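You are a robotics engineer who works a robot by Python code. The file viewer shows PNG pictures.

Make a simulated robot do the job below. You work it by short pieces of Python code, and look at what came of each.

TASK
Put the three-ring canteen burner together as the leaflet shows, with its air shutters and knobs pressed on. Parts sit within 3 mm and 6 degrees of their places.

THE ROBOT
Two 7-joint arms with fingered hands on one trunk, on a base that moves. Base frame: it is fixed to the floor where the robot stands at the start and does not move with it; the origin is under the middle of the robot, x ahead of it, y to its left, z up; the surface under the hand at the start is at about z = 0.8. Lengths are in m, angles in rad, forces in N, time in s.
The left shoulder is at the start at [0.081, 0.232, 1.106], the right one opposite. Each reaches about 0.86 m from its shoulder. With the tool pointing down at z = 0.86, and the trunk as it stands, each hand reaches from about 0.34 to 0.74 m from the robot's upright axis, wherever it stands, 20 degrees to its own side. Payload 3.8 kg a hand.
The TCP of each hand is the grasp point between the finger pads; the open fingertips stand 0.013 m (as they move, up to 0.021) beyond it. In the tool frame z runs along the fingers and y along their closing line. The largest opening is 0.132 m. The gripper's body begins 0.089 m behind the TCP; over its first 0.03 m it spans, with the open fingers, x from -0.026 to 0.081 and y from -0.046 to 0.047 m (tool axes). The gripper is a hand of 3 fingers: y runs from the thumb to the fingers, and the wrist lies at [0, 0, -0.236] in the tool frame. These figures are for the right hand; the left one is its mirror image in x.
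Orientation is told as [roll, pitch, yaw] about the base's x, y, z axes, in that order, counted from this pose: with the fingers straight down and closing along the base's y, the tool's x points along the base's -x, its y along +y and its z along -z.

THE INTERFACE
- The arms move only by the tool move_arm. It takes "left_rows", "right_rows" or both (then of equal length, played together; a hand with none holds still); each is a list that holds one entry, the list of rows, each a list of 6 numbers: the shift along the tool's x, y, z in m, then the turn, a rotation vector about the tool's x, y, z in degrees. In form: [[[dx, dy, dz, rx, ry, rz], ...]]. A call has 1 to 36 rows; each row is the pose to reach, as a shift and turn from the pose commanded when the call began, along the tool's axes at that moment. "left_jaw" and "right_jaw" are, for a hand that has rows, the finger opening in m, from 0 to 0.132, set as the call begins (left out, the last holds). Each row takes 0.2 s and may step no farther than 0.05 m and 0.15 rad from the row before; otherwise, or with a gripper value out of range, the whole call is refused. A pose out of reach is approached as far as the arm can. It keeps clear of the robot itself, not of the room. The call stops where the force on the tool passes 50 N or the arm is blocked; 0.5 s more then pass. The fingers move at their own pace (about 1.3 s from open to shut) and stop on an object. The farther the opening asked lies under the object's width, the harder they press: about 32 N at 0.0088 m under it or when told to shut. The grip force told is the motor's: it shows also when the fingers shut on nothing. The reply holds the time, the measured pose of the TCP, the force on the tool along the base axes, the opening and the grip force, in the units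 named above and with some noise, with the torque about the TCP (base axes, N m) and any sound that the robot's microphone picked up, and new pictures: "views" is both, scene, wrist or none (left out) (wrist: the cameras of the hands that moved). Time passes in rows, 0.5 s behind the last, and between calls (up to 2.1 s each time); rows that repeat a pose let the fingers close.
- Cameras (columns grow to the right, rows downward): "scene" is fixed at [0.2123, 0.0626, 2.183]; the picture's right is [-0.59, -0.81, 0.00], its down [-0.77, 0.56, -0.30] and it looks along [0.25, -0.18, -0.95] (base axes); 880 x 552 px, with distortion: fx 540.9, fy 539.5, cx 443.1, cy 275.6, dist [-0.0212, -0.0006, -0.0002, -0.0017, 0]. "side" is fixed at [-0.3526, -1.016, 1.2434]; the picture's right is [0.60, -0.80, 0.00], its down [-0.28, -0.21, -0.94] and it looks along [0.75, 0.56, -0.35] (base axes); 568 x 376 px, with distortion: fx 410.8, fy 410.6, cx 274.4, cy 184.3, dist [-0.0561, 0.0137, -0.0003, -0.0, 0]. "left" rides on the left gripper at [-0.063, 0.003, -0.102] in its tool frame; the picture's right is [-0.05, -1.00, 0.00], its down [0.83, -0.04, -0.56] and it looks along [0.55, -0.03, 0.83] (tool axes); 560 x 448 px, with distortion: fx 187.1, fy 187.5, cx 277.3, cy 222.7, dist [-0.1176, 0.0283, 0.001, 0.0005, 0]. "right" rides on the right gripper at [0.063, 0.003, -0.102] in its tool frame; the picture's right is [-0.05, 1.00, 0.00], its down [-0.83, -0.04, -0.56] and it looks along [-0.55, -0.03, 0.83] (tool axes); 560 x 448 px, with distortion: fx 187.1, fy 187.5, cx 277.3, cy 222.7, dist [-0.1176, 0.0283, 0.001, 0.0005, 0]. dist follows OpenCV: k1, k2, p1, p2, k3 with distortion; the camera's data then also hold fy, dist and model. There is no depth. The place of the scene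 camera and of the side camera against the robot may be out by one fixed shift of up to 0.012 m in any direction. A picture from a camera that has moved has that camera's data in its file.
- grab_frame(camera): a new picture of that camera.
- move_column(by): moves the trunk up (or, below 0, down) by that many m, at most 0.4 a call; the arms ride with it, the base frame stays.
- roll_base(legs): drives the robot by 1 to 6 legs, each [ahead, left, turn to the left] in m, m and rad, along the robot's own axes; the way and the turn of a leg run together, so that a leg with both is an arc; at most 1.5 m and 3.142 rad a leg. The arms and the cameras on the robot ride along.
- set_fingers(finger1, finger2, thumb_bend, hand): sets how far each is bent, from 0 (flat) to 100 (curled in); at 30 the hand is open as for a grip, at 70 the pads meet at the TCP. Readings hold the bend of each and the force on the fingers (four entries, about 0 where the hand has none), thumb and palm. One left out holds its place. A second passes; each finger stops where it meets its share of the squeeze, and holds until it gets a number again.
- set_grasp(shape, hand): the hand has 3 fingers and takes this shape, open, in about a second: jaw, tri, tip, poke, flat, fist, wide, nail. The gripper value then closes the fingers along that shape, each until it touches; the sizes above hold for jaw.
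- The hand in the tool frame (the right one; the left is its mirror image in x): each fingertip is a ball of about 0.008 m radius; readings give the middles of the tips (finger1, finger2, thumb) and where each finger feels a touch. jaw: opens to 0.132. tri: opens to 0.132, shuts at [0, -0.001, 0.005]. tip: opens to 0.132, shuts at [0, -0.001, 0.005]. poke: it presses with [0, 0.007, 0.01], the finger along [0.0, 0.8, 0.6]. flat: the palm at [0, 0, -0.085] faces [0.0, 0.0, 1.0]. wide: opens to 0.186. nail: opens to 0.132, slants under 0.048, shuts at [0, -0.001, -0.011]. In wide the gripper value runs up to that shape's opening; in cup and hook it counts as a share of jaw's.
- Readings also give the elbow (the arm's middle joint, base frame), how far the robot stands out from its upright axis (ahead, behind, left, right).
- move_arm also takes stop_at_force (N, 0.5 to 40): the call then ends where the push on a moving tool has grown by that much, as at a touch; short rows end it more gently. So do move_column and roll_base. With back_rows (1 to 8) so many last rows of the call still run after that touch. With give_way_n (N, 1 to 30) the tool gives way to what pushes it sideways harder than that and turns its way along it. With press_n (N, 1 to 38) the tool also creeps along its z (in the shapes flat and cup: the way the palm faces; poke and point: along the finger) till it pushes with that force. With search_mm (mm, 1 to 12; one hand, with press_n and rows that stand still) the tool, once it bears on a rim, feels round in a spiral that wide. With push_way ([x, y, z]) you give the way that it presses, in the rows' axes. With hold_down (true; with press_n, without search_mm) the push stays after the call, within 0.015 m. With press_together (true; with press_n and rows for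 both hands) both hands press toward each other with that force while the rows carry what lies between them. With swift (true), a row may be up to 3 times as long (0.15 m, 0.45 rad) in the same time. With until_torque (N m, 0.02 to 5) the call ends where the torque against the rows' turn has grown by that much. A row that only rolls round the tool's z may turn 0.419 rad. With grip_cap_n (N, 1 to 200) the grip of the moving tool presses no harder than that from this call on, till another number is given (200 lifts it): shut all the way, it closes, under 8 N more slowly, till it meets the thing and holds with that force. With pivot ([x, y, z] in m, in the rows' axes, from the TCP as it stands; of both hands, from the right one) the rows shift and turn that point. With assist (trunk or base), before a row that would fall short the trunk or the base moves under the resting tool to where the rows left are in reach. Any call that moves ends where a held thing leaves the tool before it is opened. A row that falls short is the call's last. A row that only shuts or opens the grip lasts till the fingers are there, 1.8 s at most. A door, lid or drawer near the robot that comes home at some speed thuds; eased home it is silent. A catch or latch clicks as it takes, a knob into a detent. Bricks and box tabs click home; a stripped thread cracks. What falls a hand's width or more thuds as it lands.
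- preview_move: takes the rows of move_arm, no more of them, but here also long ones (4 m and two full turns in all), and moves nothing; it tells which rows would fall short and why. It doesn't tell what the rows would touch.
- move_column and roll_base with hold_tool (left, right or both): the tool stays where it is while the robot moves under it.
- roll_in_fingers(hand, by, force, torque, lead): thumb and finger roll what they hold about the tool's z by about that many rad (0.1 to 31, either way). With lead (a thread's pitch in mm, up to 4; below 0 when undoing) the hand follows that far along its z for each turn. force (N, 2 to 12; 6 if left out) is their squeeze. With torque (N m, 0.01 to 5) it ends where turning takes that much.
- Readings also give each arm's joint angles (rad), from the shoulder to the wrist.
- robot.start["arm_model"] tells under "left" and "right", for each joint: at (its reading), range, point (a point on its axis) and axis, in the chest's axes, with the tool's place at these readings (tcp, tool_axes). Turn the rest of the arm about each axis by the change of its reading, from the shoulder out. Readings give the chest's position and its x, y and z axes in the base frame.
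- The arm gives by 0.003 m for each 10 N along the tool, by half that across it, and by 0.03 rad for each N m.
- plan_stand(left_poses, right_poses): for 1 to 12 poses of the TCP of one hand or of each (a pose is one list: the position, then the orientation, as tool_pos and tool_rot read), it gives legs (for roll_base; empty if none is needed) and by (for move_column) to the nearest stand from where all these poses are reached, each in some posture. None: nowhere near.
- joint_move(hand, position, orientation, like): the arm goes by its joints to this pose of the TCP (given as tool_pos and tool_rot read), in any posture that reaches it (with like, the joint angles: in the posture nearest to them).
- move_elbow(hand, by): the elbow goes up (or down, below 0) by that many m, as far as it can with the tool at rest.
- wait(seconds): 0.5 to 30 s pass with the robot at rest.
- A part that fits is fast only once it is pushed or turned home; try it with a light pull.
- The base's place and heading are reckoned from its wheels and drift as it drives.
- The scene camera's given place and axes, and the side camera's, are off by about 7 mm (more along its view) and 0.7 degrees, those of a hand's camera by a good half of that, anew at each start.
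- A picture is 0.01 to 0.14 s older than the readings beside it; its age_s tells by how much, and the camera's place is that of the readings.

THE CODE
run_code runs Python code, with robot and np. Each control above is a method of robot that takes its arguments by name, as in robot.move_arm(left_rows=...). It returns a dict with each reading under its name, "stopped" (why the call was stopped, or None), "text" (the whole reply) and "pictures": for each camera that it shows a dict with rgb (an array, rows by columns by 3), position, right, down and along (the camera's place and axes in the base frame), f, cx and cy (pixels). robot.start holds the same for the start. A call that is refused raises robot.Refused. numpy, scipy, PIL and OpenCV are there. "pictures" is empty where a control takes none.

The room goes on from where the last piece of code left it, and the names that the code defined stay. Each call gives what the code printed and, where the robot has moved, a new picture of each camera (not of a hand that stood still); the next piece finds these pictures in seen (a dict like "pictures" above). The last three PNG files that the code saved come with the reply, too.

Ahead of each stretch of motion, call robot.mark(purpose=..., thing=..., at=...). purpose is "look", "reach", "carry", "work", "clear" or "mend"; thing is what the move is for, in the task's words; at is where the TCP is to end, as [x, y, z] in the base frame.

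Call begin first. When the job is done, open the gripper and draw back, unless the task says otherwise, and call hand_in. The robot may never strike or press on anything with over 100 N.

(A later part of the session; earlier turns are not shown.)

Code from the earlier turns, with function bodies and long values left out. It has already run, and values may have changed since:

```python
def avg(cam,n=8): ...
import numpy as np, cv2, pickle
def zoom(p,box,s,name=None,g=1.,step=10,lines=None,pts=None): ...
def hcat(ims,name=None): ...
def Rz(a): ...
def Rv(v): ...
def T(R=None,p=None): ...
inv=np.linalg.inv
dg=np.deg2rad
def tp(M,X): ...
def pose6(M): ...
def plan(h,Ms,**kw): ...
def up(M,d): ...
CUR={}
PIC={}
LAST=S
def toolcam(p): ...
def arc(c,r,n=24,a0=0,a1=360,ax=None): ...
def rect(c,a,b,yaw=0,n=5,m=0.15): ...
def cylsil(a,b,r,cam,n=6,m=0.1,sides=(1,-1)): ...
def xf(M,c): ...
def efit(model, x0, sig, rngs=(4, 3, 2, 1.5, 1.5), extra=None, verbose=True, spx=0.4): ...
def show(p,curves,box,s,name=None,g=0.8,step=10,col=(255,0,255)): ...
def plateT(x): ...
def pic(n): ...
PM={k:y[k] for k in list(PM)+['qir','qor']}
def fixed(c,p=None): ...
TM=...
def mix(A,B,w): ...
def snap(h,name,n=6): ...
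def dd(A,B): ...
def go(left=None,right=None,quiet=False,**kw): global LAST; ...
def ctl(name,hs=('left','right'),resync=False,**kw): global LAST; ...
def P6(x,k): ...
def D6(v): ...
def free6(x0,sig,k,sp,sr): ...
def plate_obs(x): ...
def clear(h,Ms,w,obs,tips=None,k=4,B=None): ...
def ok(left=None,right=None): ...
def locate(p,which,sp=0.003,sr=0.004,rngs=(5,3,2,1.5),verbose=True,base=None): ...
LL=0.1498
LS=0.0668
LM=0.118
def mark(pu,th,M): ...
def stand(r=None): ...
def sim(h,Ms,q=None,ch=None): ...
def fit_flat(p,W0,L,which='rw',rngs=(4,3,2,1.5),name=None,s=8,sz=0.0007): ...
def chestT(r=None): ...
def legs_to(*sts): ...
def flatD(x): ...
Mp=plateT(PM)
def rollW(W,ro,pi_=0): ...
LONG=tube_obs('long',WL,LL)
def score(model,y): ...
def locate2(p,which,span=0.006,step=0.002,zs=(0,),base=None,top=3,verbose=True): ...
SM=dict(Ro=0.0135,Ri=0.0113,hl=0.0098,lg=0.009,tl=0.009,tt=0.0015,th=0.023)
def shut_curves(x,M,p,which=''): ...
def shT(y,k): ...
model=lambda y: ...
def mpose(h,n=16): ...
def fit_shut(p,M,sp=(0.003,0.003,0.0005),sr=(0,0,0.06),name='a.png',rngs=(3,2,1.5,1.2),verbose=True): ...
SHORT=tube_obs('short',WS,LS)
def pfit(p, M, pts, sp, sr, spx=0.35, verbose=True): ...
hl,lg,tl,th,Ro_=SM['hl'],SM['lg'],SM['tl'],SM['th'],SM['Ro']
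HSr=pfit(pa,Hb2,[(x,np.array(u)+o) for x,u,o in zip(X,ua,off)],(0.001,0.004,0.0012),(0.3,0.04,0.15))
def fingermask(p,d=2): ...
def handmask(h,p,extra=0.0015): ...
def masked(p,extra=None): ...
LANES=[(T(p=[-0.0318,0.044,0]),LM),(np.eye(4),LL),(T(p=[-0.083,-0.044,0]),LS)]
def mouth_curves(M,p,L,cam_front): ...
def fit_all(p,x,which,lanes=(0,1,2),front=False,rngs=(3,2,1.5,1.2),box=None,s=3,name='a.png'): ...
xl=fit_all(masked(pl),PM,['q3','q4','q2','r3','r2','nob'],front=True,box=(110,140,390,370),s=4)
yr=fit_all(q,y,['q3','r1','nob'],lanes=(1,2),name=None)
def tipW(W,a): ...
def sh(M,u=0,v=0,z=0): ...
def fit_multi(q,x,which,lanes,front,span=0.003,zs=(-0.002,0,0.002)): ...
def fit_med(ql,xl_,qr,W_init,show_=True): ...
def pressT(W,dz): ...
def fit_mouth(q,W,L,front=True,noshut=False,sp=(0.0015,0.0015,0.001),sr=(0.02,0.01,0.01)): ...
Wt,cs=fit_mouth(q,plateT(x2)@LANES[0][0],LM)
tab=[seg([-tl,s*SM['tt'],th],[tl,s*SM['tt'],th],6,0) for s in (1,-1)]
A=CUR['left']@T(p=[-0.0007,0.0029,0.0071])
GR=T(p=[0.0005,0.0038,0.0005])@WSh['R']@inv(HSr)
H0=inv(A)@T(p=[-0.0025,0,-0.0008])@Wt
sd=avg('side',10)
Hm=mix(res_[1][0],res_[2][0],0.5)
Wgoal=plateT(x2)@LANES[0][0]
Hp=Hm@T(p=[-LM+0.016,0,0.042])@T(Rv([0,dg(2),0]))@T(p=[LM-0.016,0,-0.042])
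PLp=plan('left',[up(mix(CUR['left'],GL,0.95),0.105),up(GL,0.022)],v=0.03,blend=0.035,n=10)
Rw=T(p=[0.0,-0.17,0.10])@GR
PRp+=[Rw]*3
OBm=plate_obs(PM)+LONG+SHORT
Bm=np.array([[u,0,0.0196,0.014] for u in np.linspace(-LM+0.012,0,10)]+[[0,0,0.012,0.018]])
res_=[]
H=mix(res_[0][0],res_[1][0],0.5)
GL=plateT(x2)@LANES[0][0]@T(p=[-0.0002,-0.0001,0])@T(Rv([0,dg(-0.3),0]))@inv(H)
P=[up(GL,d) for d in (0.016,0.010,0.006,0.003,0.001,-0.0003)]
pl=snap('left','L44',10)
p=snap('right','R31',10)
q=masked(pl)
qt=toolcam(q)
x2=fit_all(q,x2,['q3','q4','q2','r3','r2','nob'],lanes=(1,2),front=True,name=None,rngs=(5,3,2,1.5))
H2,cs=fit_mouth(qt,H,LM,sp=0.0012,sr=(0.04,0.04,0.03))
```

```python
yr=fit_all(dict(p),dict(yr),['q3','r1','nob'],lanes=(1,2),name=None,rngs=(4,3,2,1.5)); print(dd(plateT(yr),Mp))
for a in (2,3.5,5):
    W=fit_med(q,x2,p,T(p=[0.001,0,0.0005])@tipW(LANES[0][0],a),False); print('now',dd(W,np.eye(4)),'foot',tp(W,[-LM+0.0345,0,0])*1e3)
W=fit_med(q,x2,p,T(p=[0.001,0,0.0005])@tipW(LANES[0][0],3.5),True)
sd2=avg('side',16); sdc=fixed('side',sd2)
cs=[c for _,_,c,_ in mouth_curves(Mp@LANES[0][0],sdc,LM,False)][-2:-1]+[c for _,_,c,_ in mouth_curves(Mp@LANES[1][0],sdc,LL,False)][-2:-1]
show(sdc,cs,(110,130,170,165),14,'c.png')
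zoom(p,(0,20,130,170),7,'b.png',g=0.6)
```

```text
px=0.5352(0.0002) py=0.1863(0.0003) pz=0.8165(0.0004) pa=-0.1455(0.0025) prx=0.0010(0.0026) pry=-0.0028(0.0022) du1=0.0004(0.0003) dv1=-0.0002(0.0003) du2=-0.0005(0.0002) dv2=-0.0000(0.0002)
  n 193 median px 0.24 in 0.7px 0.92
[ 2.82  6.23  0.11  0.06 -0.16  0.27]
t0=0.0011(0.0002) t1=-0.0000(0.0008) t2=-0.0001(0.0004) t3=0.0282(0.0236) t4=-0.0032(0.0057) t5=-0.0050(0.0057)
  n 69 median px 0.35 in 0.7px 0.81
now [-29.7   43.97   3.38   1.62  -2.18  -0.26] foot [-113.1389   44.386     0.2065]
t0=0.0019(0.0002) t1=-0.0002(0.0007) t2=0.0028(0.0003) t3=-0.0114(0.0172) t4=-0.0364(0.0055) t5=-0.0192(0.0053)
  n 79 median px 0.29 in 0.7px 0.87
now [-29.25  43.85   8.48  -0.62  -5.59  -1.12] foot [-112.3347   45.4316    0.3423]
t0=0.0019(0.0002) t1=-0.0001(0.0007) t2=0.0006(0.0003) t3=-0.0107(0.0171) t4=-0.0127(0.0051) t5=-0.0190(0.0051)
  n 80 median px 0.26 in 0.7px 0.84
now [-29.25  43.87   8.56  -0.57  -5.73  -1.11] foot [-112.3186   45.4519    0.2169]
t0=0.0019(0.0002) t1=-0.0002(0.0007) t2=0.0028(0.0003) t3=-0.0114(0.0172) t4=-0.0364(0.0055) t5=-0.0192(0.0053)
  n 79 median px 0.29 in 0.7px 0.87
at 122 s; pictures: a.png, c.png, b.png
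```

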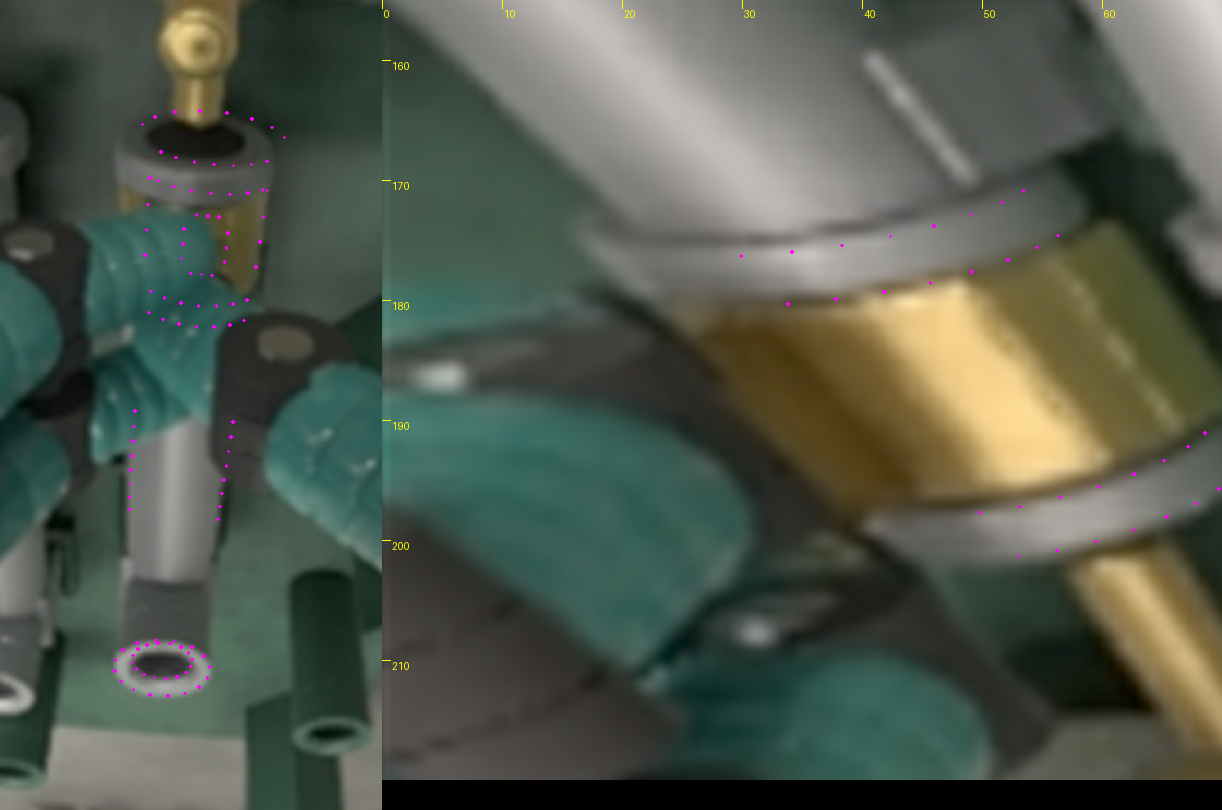

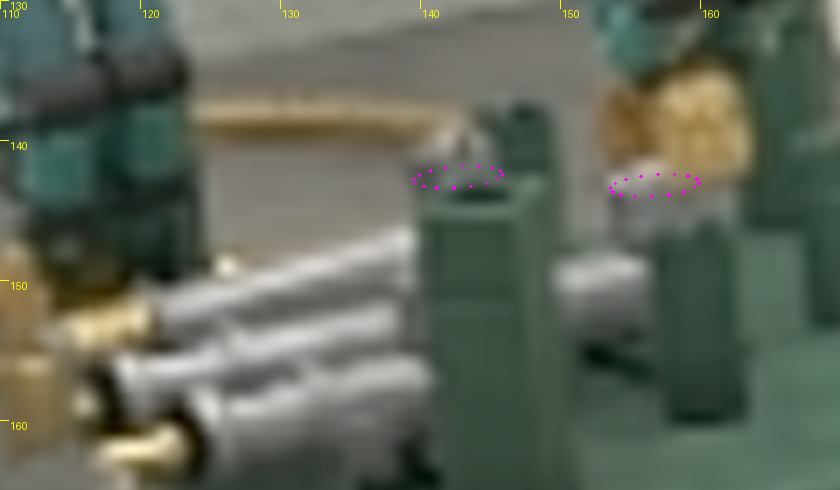

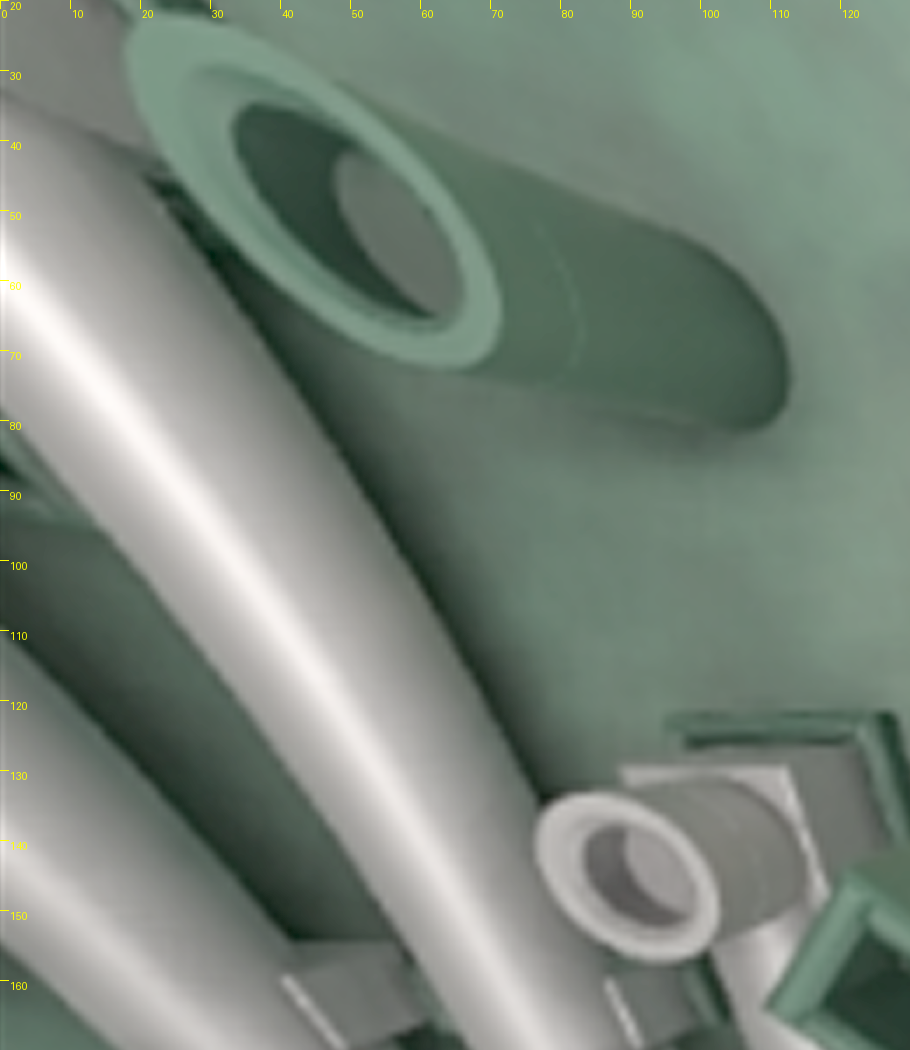

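```python
H3=inv(CUR['left'])@plateT(x2)@W
GL=plateT(x2)@T(p=[-0.0318,0.0438,0.0005])@T(Rv([0,dg(-0.5),0]))@inv(H3)
print(dd(GL,CUR['left']))
P=plan('left',[up(GL,0.0085),up(GL,0.007)],v=0.004,w=0.04,n=3)
r=go(left=P)
pl=snap('left','L45',10); p=snap('right','R32',10); q=masked(pl)
x2=fit_all(q,x2,['q3','q4','q2','r3','r2','nob'],lanes=(1,2),front=True,name=None,rngs=(5,3,2,1.5)); print(dd(plateT(x2),Mp))
for a in (-1.5,1.5,0):
    W=fit_med(q,x2,p,T(p=[0.0,0,0.0075])@tipW(LANES[0][0],a),a==0); print('now',dd(W,np.eye(4)),'foot',tp(W,[-LM+0.0345,0,0])*1e3)
```

```text
[ 1.6  -2.88  1.08  1.4   4.93  1.11]
t=123.0 stopped: None
  left pos [0.4163, 0.2304, 0.8797] rot [0.021, 0.011, 3.018] F [0.8, 0.2, -0.6] M [-0.02, 0.1, 0.03] w 0.0 g 32.0
     q [1.951, 1.279, -1.529, 2.147, -1.47, 1.318, 2.782] elbow [0.3175, 0.5118, 1.1824] ff [0.1, 0.0, 0.0, 0.0, 25.4, 0.1]
  > left joints allow a turn about the tool's z of: [5.76, -0.175]
     meas [0.4093 0.2418 0.8794] minus goal [ 0.71 -0.5   0.15  0.32  0.1  -0.12] 
px=0.5316(0.0002) py=0.1818(0.0003) pz=0.8176(0.0002) pa=-0.1542(0.0019) prx=-0.0046(0.0029) pry=-0.0049(0.0020) du1=0.0000(0.0002) dv1=-0.0003(0.0003) du2=-0.0003(0.0002) dv2=0.0002(0.0003)
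  n 201 median px 0.32 in 0.7px 0.81
[-0.85  1.78  1.24 -0.26 -0.28 -0.22]
t0=-0.0004(0.0002) t1=-0.0011(0.0007) t2=-0.0019(0.0003) t3=-0.0037(0.0168) t4=0.0242(0.0046) t5=-0.0055(0.0049)
  n 84 median px 0.26 in 0.7px 0.85
now [-32.33  42.91   3.44  -0.21   2.88  -0.31] foot [-115.7207   43.3748    7.6422]
t0=0.0006(0.0002) t1=-0.0013(0.0007) t2=-0.0025(0.0005) t3=-0.0033(0.0176) t4=0.0169(0.0069) t5=-0.0105(0.0052)
  n 74 median px 0.39 in 0.7px 0.76
now [-31.21  42.67   7.19  -0.18  -0.53  -0.61] foot [-114.7018   43.5517    6.4192]
t0=-0.0004(0.0002) t1=-0.0010(0.0007) t2=-0.0038(0.0003) t3=-0.0015(0.0171) t4=0.0364(0.0053) t5=-0.0068(0.0051)
  n 78 median px 0.19 in 0.7px 0.86
now [-32.16  42.98   3.69  -0.09   2.08  -0.39] foot [-115.6071   43.5508    6.7227]
at 123 s; pictures: scene, left, side, a.png
```

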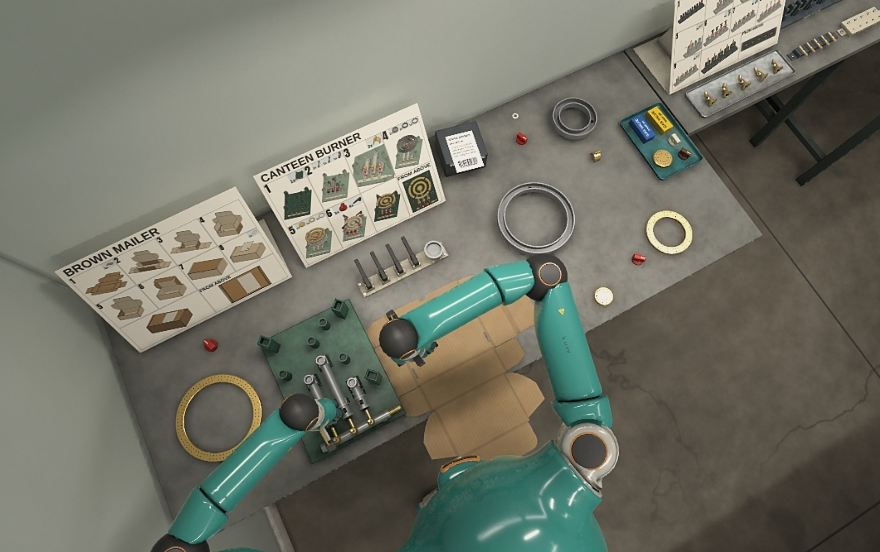

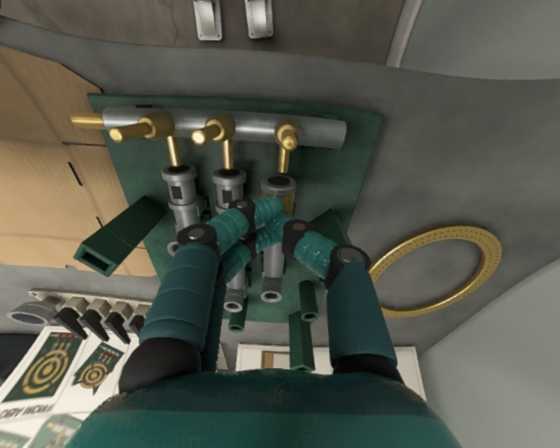

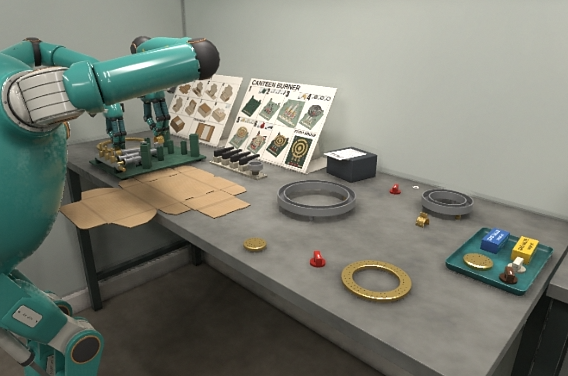

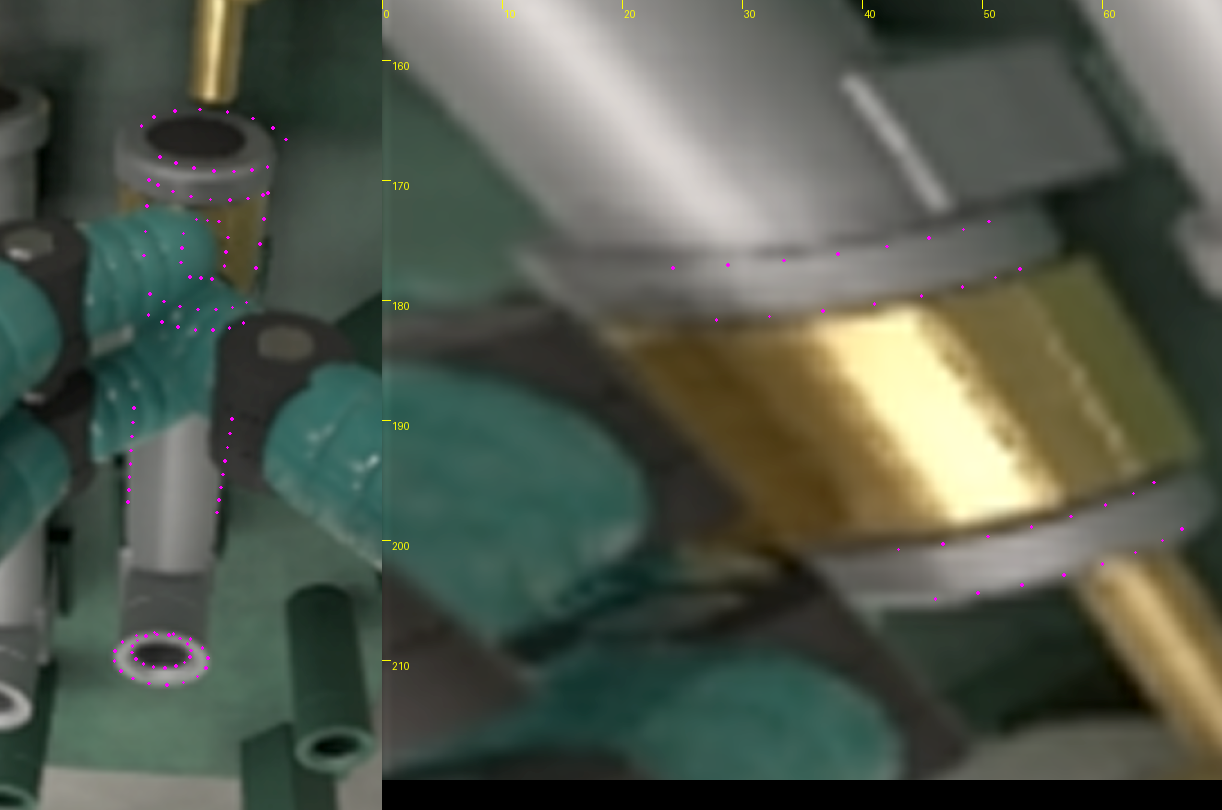

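```python
def mouth_curves(M,p,L,cam_front,x=None,shut=False):
    ax=([0,1.,0],[0,0,1.]); x=x or TM; ah=x['ah']; o=[]; cam=tp(inv(M),p['position'])
    el=np.rad2deg(np.arctan2(cam[2]-ah,cam[1])); a0,a1=el-65,el+65
    if not shut:
        o.append((rect([-L+(x['w0']+x['w1'])/2,0,ah+x['tr']],(x['w1']-x['w0'])/2,x['ww'],0,3,0.25),1))
        o.append((cylsil([-L+0.007,0,ah],[-L+0.027,0,ah],x['tr'],cam,4),0))
    for d in (x['c1'],x['c2'],x['c3']): o.append((arc([-L+d,0,ah],x['cr'],7,a0,a1,ax),0))
    if cam_front: o+=[(arc([-L,0,ah],x['cr'],8,el+90,el+270,ax),0),(arc([-L,0,ah],x['mr'],14,0,360,ax),0)]
    else: o.append((arc([-L,0,ah],x['cr'],7,a0,a1,ax),0))
    o+=[(cylsil([-L,0,ah],[-L+x['c1'],0,ah],x['cr'],cam,2,0.3),0)]
    if L>0.08: o.append((cylsil([-L+0.05,0,ah],[-0.02,0,ah],x['tr'],cam,8),0))
    o+=[(arc([0,0,x['rh']],x['rr'],16),0),(arc([0,0,x['rh']-x['chr']],x['ri'],16),1)]
    return [('m',p,xf(M,c),pol) for c,pol in o]
TM['mr']=0.0088
q1=masked(pic('L34')); q2=masked(pic('L27')); x27=locate(pic('L27'),['q3','q4','r1','nob'],verbose=False)
x0=dict(TM,cr=0.0138); sig=dict(cr=0.0005,mr=0.001,c1=0.0005,c2=0.0005,c3=0.0005,tr=0.0003)
its=[(q1,xl,i,True) for i in (0,1,2)]+[(q2,x27,i,False) for i in (0,1)]
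for j in range(len(its)): free6(x0,sig,'t%d_'%j,0.0008,0.008)
model=lambda y:sum([mouth_curves(plateT(xx)@T(p=[0,0,0.0005])@LANES[i][0]@D6(P6(y,'t%d_'%j)),qq,LANES[i][1],f,y) for j,(qq,xx,i,f) in enumerate(its)],[])
y=efit(model,x0,sig,rngs=(2.5,2,1.5,1.2),verbose=False); print({k:round(y[k]*1e3,2) for k in ('cr','mr','c1','c2','c3','tr')})
for k in ('cr','mr','c1','c2','c3','tr'): TM[k]=float(y[k])
def fit_med(ql,xl_,qr,W_init,show_=True,L=LM,sp=0.002):
    x0=dict(TM); sig={}; free6(x0,sig,'t',sp,(0.04,0.04,0.02))
    model=lambda y:mouth_curves(plateT(xl_)@W_init@D6(P6(y,'t')),ql,L,True,shut=True)+mouth_curves(plateT(yr)@W_init@D6(P6(y,'t')),qr,L,False,shut=True)[:6]
    y=efit(model,x0,sig,rngs=(4,3,2,1.5,1.2)); W=W_init@D6(P6(y,'t')); o=model(y)
    if show_: hcat([show(ql,[c for _,pp,c,_ in o if pp is ql],(235,150,320,330),4.5,step=0),show(qr,[c for _,pp,c,_ in o if pp is qr],(0,140,90,220),10)],'a.png')
    return W
W=fit_med(q,x2,p,T(Rz(dg(1))@Rv([0,dg(2),0]),[-0.0322,0.043,0.0037])); print('now',dd(W,np.eye(4)),'foot',tp(W,[-LM+0.0345,0,0])*1e3)
```

```text
{'cr': np.float64(14.03), 'mr': np.float64(8.38), 'c1': np.float64(5.35), 'c2': np.float64(27.46), 'c3': np.float64(32.23), 'tr': np.float64(11.1)}
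t0=0.0001(0.0002) t1=0.0004(0.0006) t2=-0.0003(0.0002) t3=0.0065(0.0148) t4=0.0062(0.0036) t5=0.0047(0.0035)
  n 98 median px 0.19 in 0.7px 0.93
now [-32.12  43.35   3.43   0.36   2.36   1.26] foot [-115.5271   41.5024    6.8561]
at 123 s; pictures: a.png
```

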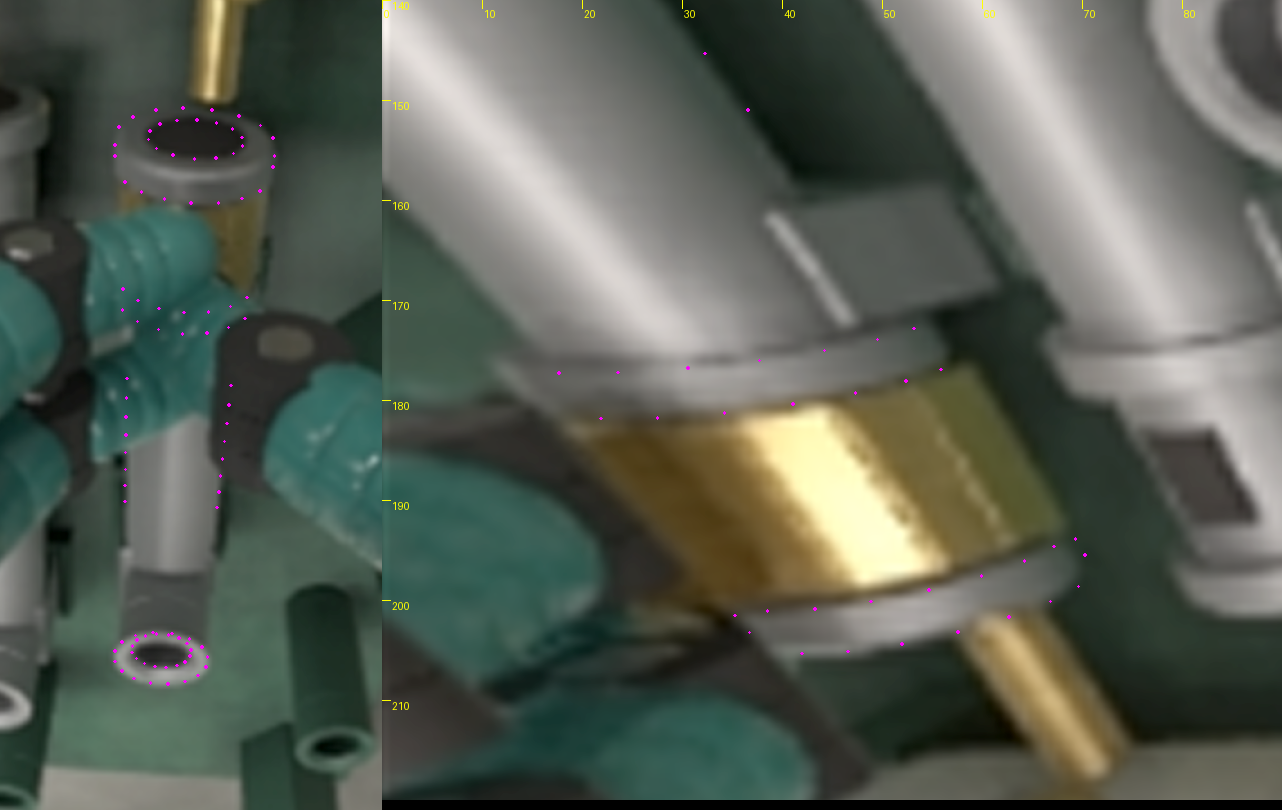

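```python
H3=inv(CUR['left'])@plateT(x2)@W
GL=plateT(x2)@T(p=[-0.032,0.0437,0.0])@T(Rv([0,dg(0.7),0]))@inv(H3)
print(dd(GL,CUR['left']))
P=[up(GL,0.0055),up(GL,0.003),up(GL,0.001),up(GL,-0.0005)]; P[0]=mix(CUR['left'],P[0],0.9)
r=go(left=P)
pl=snap('left','L46',10); p=snap('right','R33',10); q=masked(pl)
x2=fit_all(q,x2,['q3','q4','q2','r3','r2','nob'],lanes=(1,2),front=True,name=None,rngs=(5,3,2,1.5)); print(dd(plateT(x2),Mp))
for a in (2,0):
    W=fit_med(q,x2,p,tipW(LANES[0][0],a),a==0); print('now',dd(W,np.eye(4)),'foot',tp(W,[-LM+0.0345,0,0])*1e3)
print(LAST['left_touch'])
```

```text
[-1.09  3.08 -6.31 -0.61 -1.59 -1.26]
t=124.0 stopped: None
  left pos [0.4147, 0.2339, 0.8729] rot [0.028, 0.039, 2.999] F [-0.3, 0.4, -1.1] M [-0.03, 0.01, 0.0] w 0.0 g 32.2
     q [1.932, 1.299, -1.532, 2.18, -1.517, 1.288, 2.782] elbow [0.3157, 0.5135, 1.1783] ff [0.0, 0.0, 0.0, 0.0, 25.5, 0.0]
  > left joints allow a turn about the tool's z of: [5.76, -0.175]
     meas [0.4084 0.2441 0.8727] minus goal [ 0.89 -1.25  0.26  0.27  0.08  0.15] 
px=0.5312(0.0002) py=0.1816(0.0003) pz=0.8168(0.0002) pa=-0.1575(0.0018) prx=-0.0056(0.0032) pry=-0.0060(0.0019) du1=0.0000(0.0002) dv1=-0.0003(0.0003) du2=-0.0005(0.0002) dv2=0.0004(0.0002)
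  n 208 median px 0.25 in 0.7px 0.84
[-1.16  1.61  0.4  -0.32 -0.35 -0.41]
t0=0.0008(0.0002) t1=-0.0003(0.0006) t2=-0.0018(0.0002) t3=-0.0049(0.0145) t4=0.0348(0.0038) t5=0.0050(0.0033)
  n 97 median px 0.14 in 0.7px 0.89
now [-31.03  43.68   1.17  -0.28  -0.01   0.28] foot [-114.5333   43.2701    1.1625]
t0=0.0008(0.0002) t1=-0.0003(0.0006) t2=0.0011(0.0002) t3=-0.0053(0.0144) t4=0.0005(0.0039) t5=0.0050(0.0034)
  n 97 median px 0.17 in 0.7px 0.89
now [-31.05  43.68   1.11  -0.3    0.03   0.29] foot [-114.5475   43.2674    1.1517]
[None, None, [0.001, -0.0005, 0.008]]
at 124 s; pictures: scene, left, side, a.png
```

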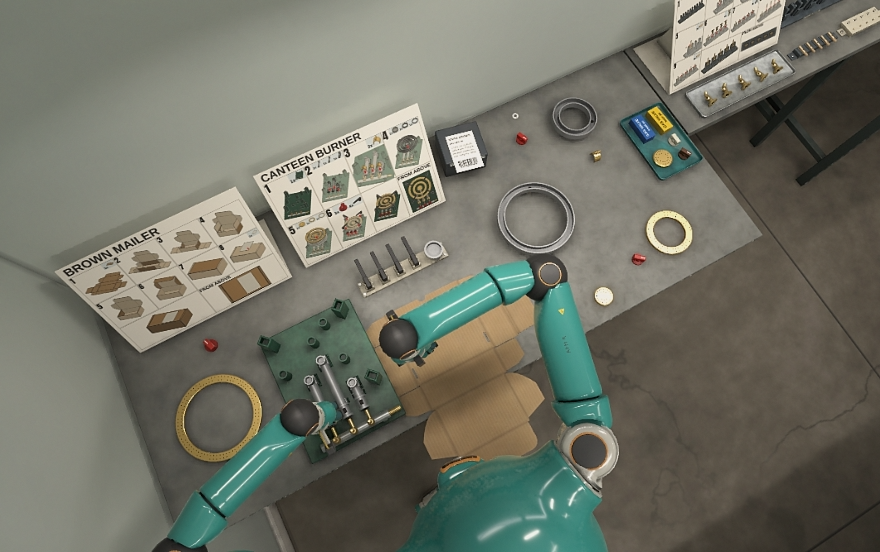

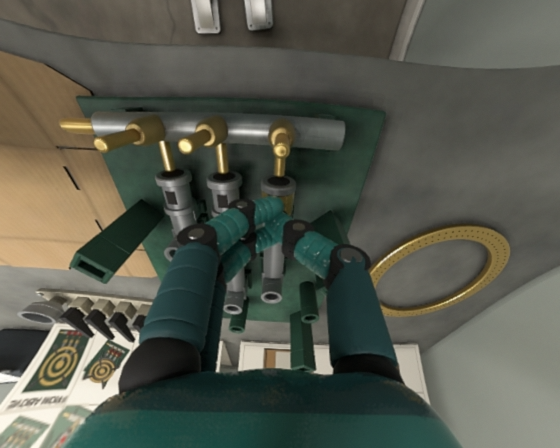

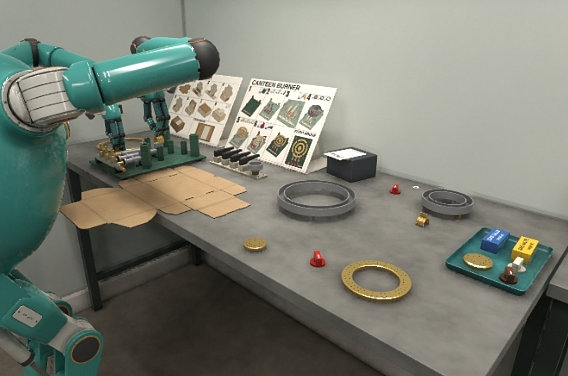

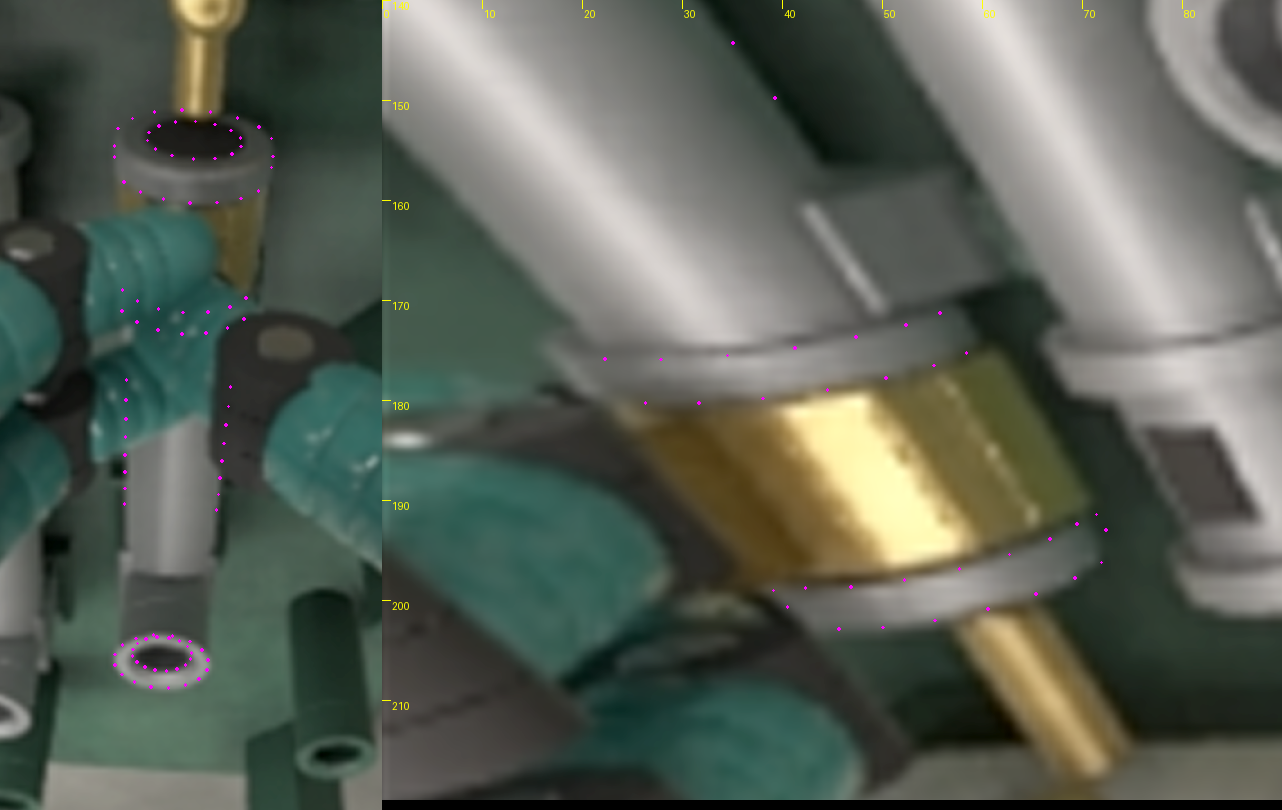

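```python
r=ctl('set_fingers',hs=('left',),finger1=62,finger2=62,hand='left')
print(LAST['left_touch'],LAST['left_fingertips'],LAST['left_bend'])
pl=snap('left','L47',10); p=snap('right','R34',10); q=masked(pl)
W=fit_med(q,x2,p,LANES[0][0],True); print('now',dd(W,np.eye(4)),'foot',tp(W,[-LM+0.0345,0,0])*1e3)
hcat([zoom(pl,(245,175,310,250),11,g=0.6),zoom(p,(0,160,75,230),11,g=0.6)],'b.png')
```

```text
t=124.9 stopped: None
  left pos [0.4145, 0.2338, 0.8729] rot [0.028, 0.041, 2.999] F [-0.1, -0.4, 0.7] M [0.02, 0.0, 0.04] w 0.0084 g 0.0
     q [1.932, 1.299, -1.532, 2.18, -1.518, 1.288, 2.784] elbow [0.3157, 0.5135, 1.1783] ff [0.0, 0.0, 0.0, 0.0, 0.0, 0.0]
     meas left [0.4082 0.244  0.8727] minus cur [ 0.7  -1.35  0.24  0.27 -0.    0.15]
Traceback (most recent call last):
  File "code124", line 2, in <module>
    print(LAST['left_touch'],LAST['left_fingertips'],LAST['left_bend'])
          ~~~~^^^^^^^^^^^^^^
KeyError: 'left_touch'
at 125 s; pictures: scene, left, side
```

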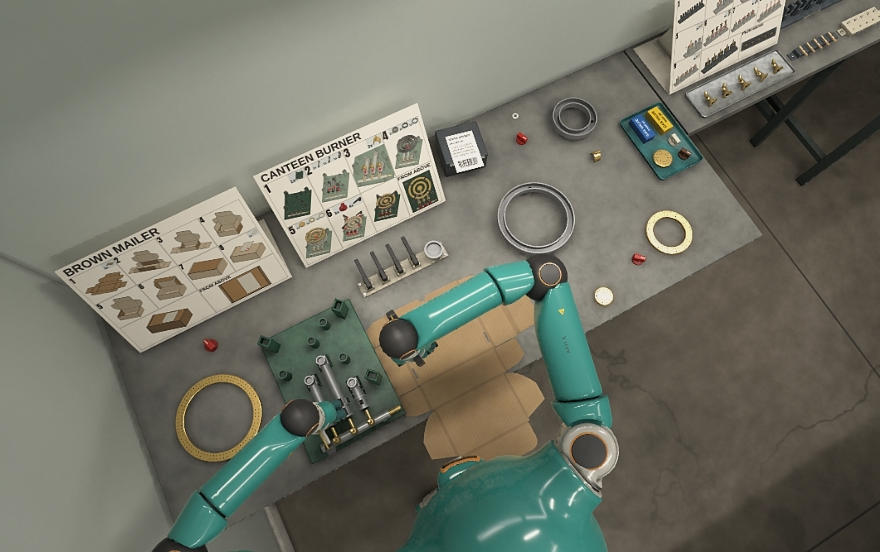

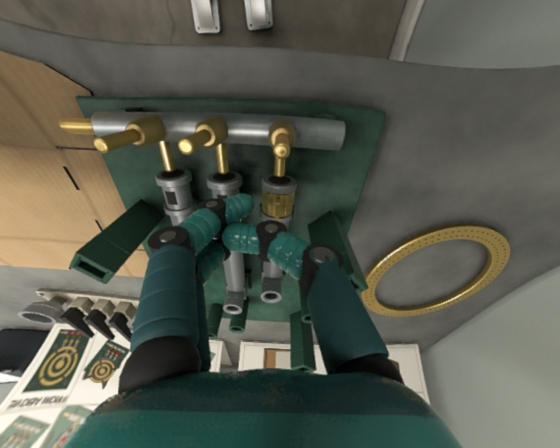

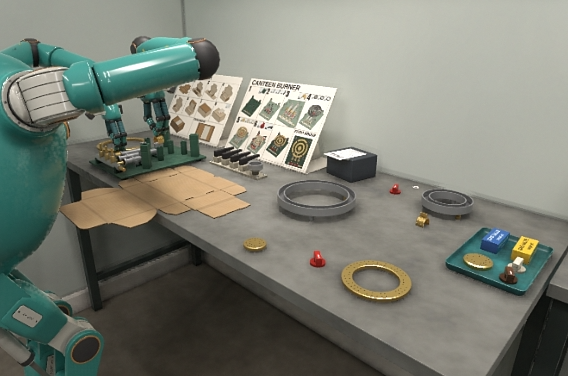

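```python
print(LAST['left_fingertips'],LAST['left_bend'])
pl=snap('left','L47',10); p=snap('right','R34',10); q=dict(pl,mask=fingermask(pl))
W=fit_med(q,x2,p,LANES[0][0],True); print('now',dd(W,np.eye(4)),'foot',tp(W,[-LM+0.0345,0,0])*1e3)
Wsx=plateT(x2)@W@T(p=[-LM+0.01635,0,0.0196])
hcat([show(pl,[xf(Wsx,c) for c in tab],(245,170,310,245),11,g=0.6),zoom(p,(0,160,75,230),11,g=0.6)],'b.png')
```

```text
[[-0.0119, 0.0221, 0.0046], [0.0123, 0.0218, 0.0046], [0.0005, 0.0226, -0.0146]] [61.0, 61.0, 100.0]
t0=0.0008(0.0002) t1=-0.0008(0.0007) t2=0.0009(0.0002) t3=-0.0078(0.0170) t4=-0.0142(0.0035) t5=-0.0040(0.0042)
  n 106 median px 0.19 in 0.7px 0.91
now [-30.97  43.17   0.86  -0.45  -0.81  -0.23] foot [-114.4601   43.5061   -0.3252]
at 125 s; pictures: a.png, b.png
```

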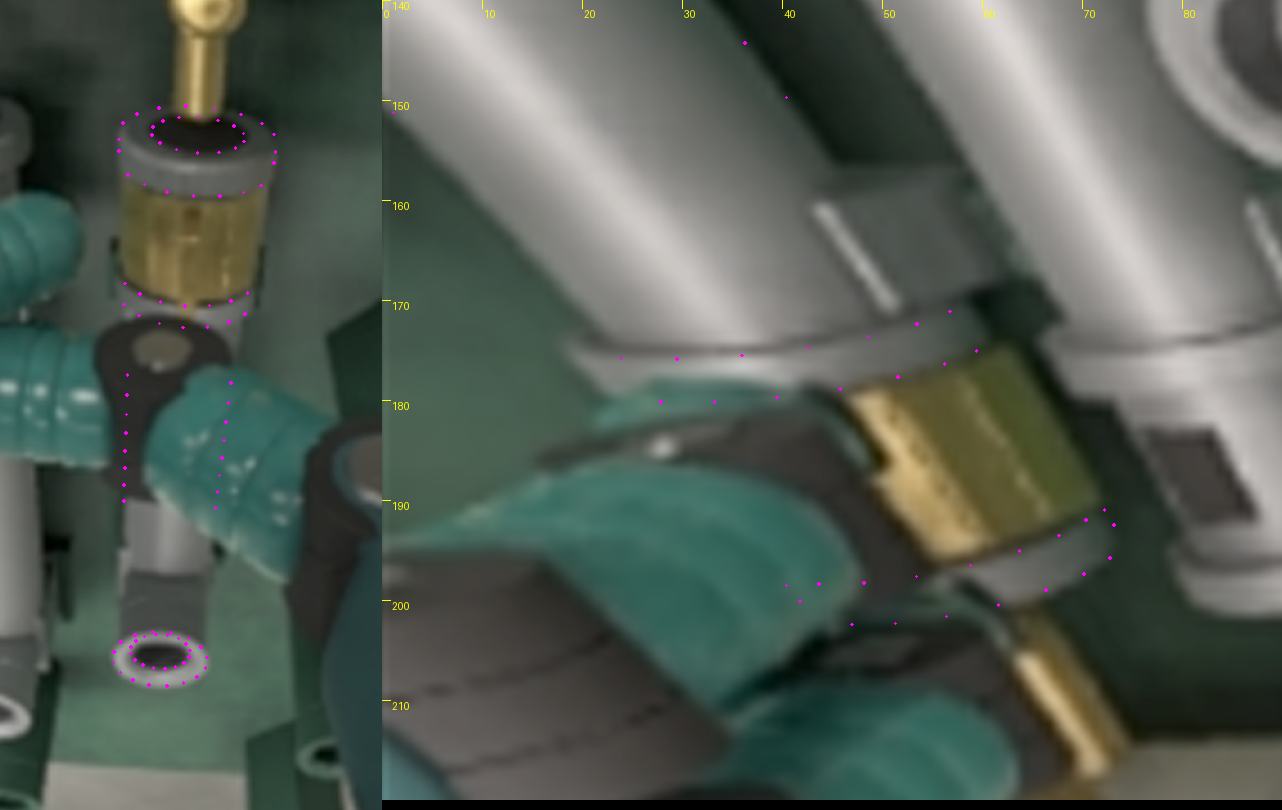

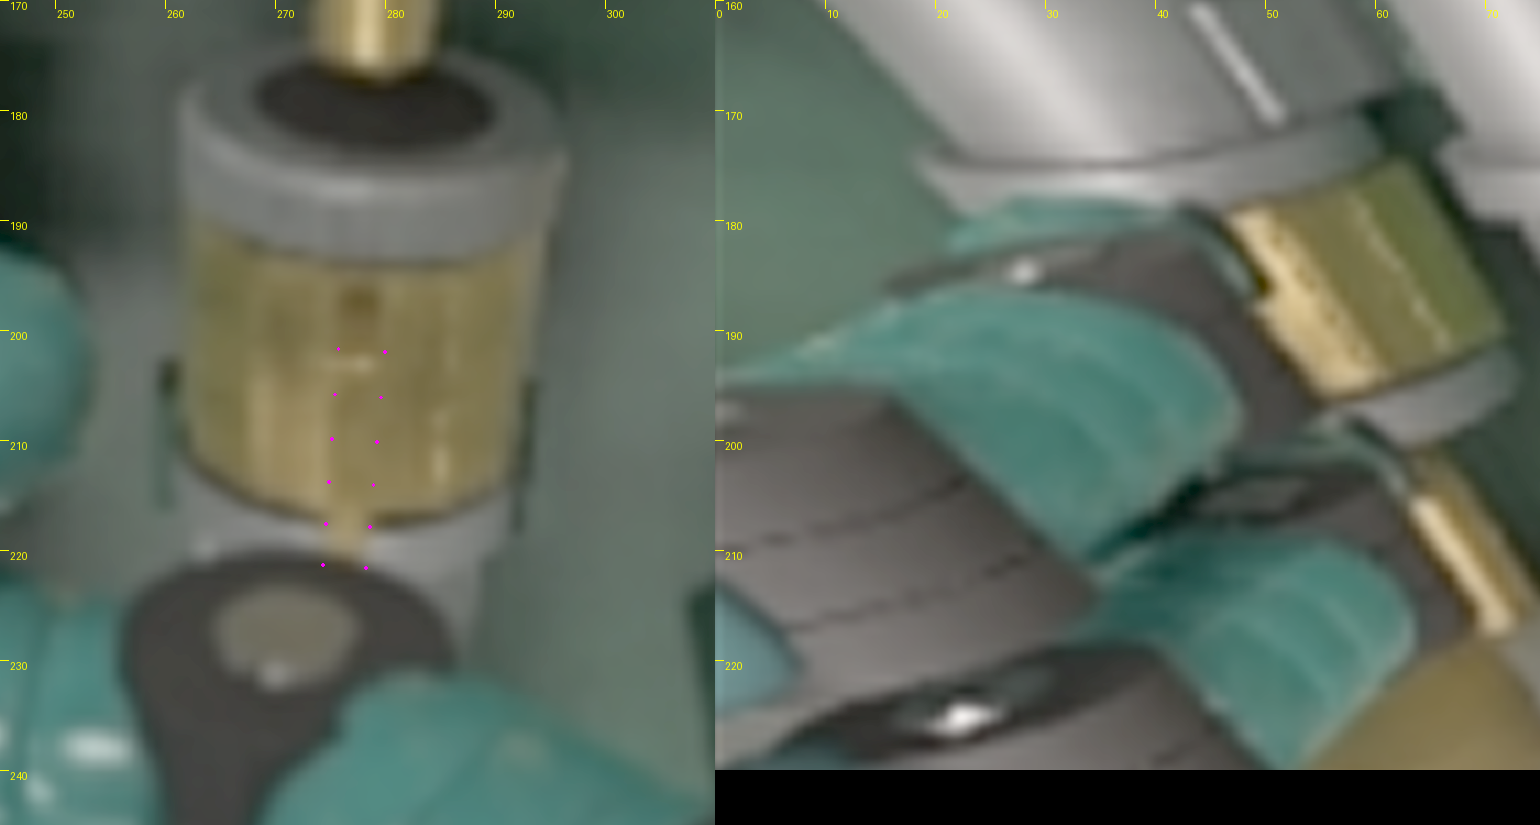

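```python
p29=masked(pic('R29'))
y29=locate2(p29,['q3','q4','r1','nob'],span=0.004,base=dict(PM,py=PM['py']+0.004))
y29=fit_all(p29,y29,['q3','q4','r1','nob'],lanes=(1,2),name=None); print(dd(plateT(y29),Mp))
def lane_shut(y,i): return plateT(y)@T(p=[y['du%d'%i],y['dv%d'%i],0.0005])@LANES[i][0]@T(p=[-LANES[i][1]+0.0164,0,0.0196])
Ws=lane_shut(y29,2); print('shutter vs seat (R29)',dd(inv(Ws)@PIC['R29']['tool']@HSr,np.eye(4)))
p42=pic('L42'); x42=fit_all(masked(p42),PM,['q4','r1','nob'],lanes=(1,2),front=True,name=None,rngs=(4,3,2,1.5)); print(dd(plateT(x42),Mp))
Sh=plateT(x42)@inv(plateT(y29))@PIC['R29']['tool']@HSr; qq=dict(p42,M0=Sh)
show(qq,[c for _,_,c,_ in shut_curves(SM,Sh,qq)]+[c for _,_,c,_ in mouth_curves(plateT(x42)@LANES[2][0],qq,LS,True)],(80,140,145,185),16,'a.png')
hcat([zoom(pic(n),(245,172,300,230),12,step=5,g=0.7) for n in ('R20','R34')],'b.png')
```

```text
[(np.float64(49.1), array([ 2.39,  4.77, -0.36, -0.01,  0.04,  0.14])), (np.float64(49.0), array([ 2.4 ,  4.76, -0.39, -0.02,  0.04,  0.14])), (np.float64(30.5), array([ 2.38,  4.71,  2.29, -0.02, -0.03,  0.11]))]
px=0.5348(0.0001) py=0.1846(0.0002) pz=0.8158(0.0003) pa=-0.1482(0.0008) prx=-0.0020(0.0031) pry=0.0007(0.0024) du1=0.0007(0.0002) dv1=-0.0002(0.0002) du2=0.0000(0.0001) dv2=0.0003(0.0002)
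  n 165 median px 0.17 in 0.7px 0.91
[ 2.44  4.6  -0.6  -0.12  0.04  0.12]
shutter vs seat (R29) [-1.96 -1.17 25.45  0.12 -0.02 -0.12]
px=0.5324(0.0003) py=0.1796(0.0006) pz=0.8167(0.0006) pa=-0.1539(0.0023) prx=0.0014(0.0028) pry=-0.0010(0.0029) du1=0.0001(0.0003) dv1=0.0002(0.0003) du2=-0.0001(0.0003) dv2=-0.0001(0.0003)
  n 219 median px 0.35 in 0.7px 0.81
[-0.02 -0.45  0.34  0.08 -0.06 -0.21]
at 125 s; pictures: a.png, b.png
```

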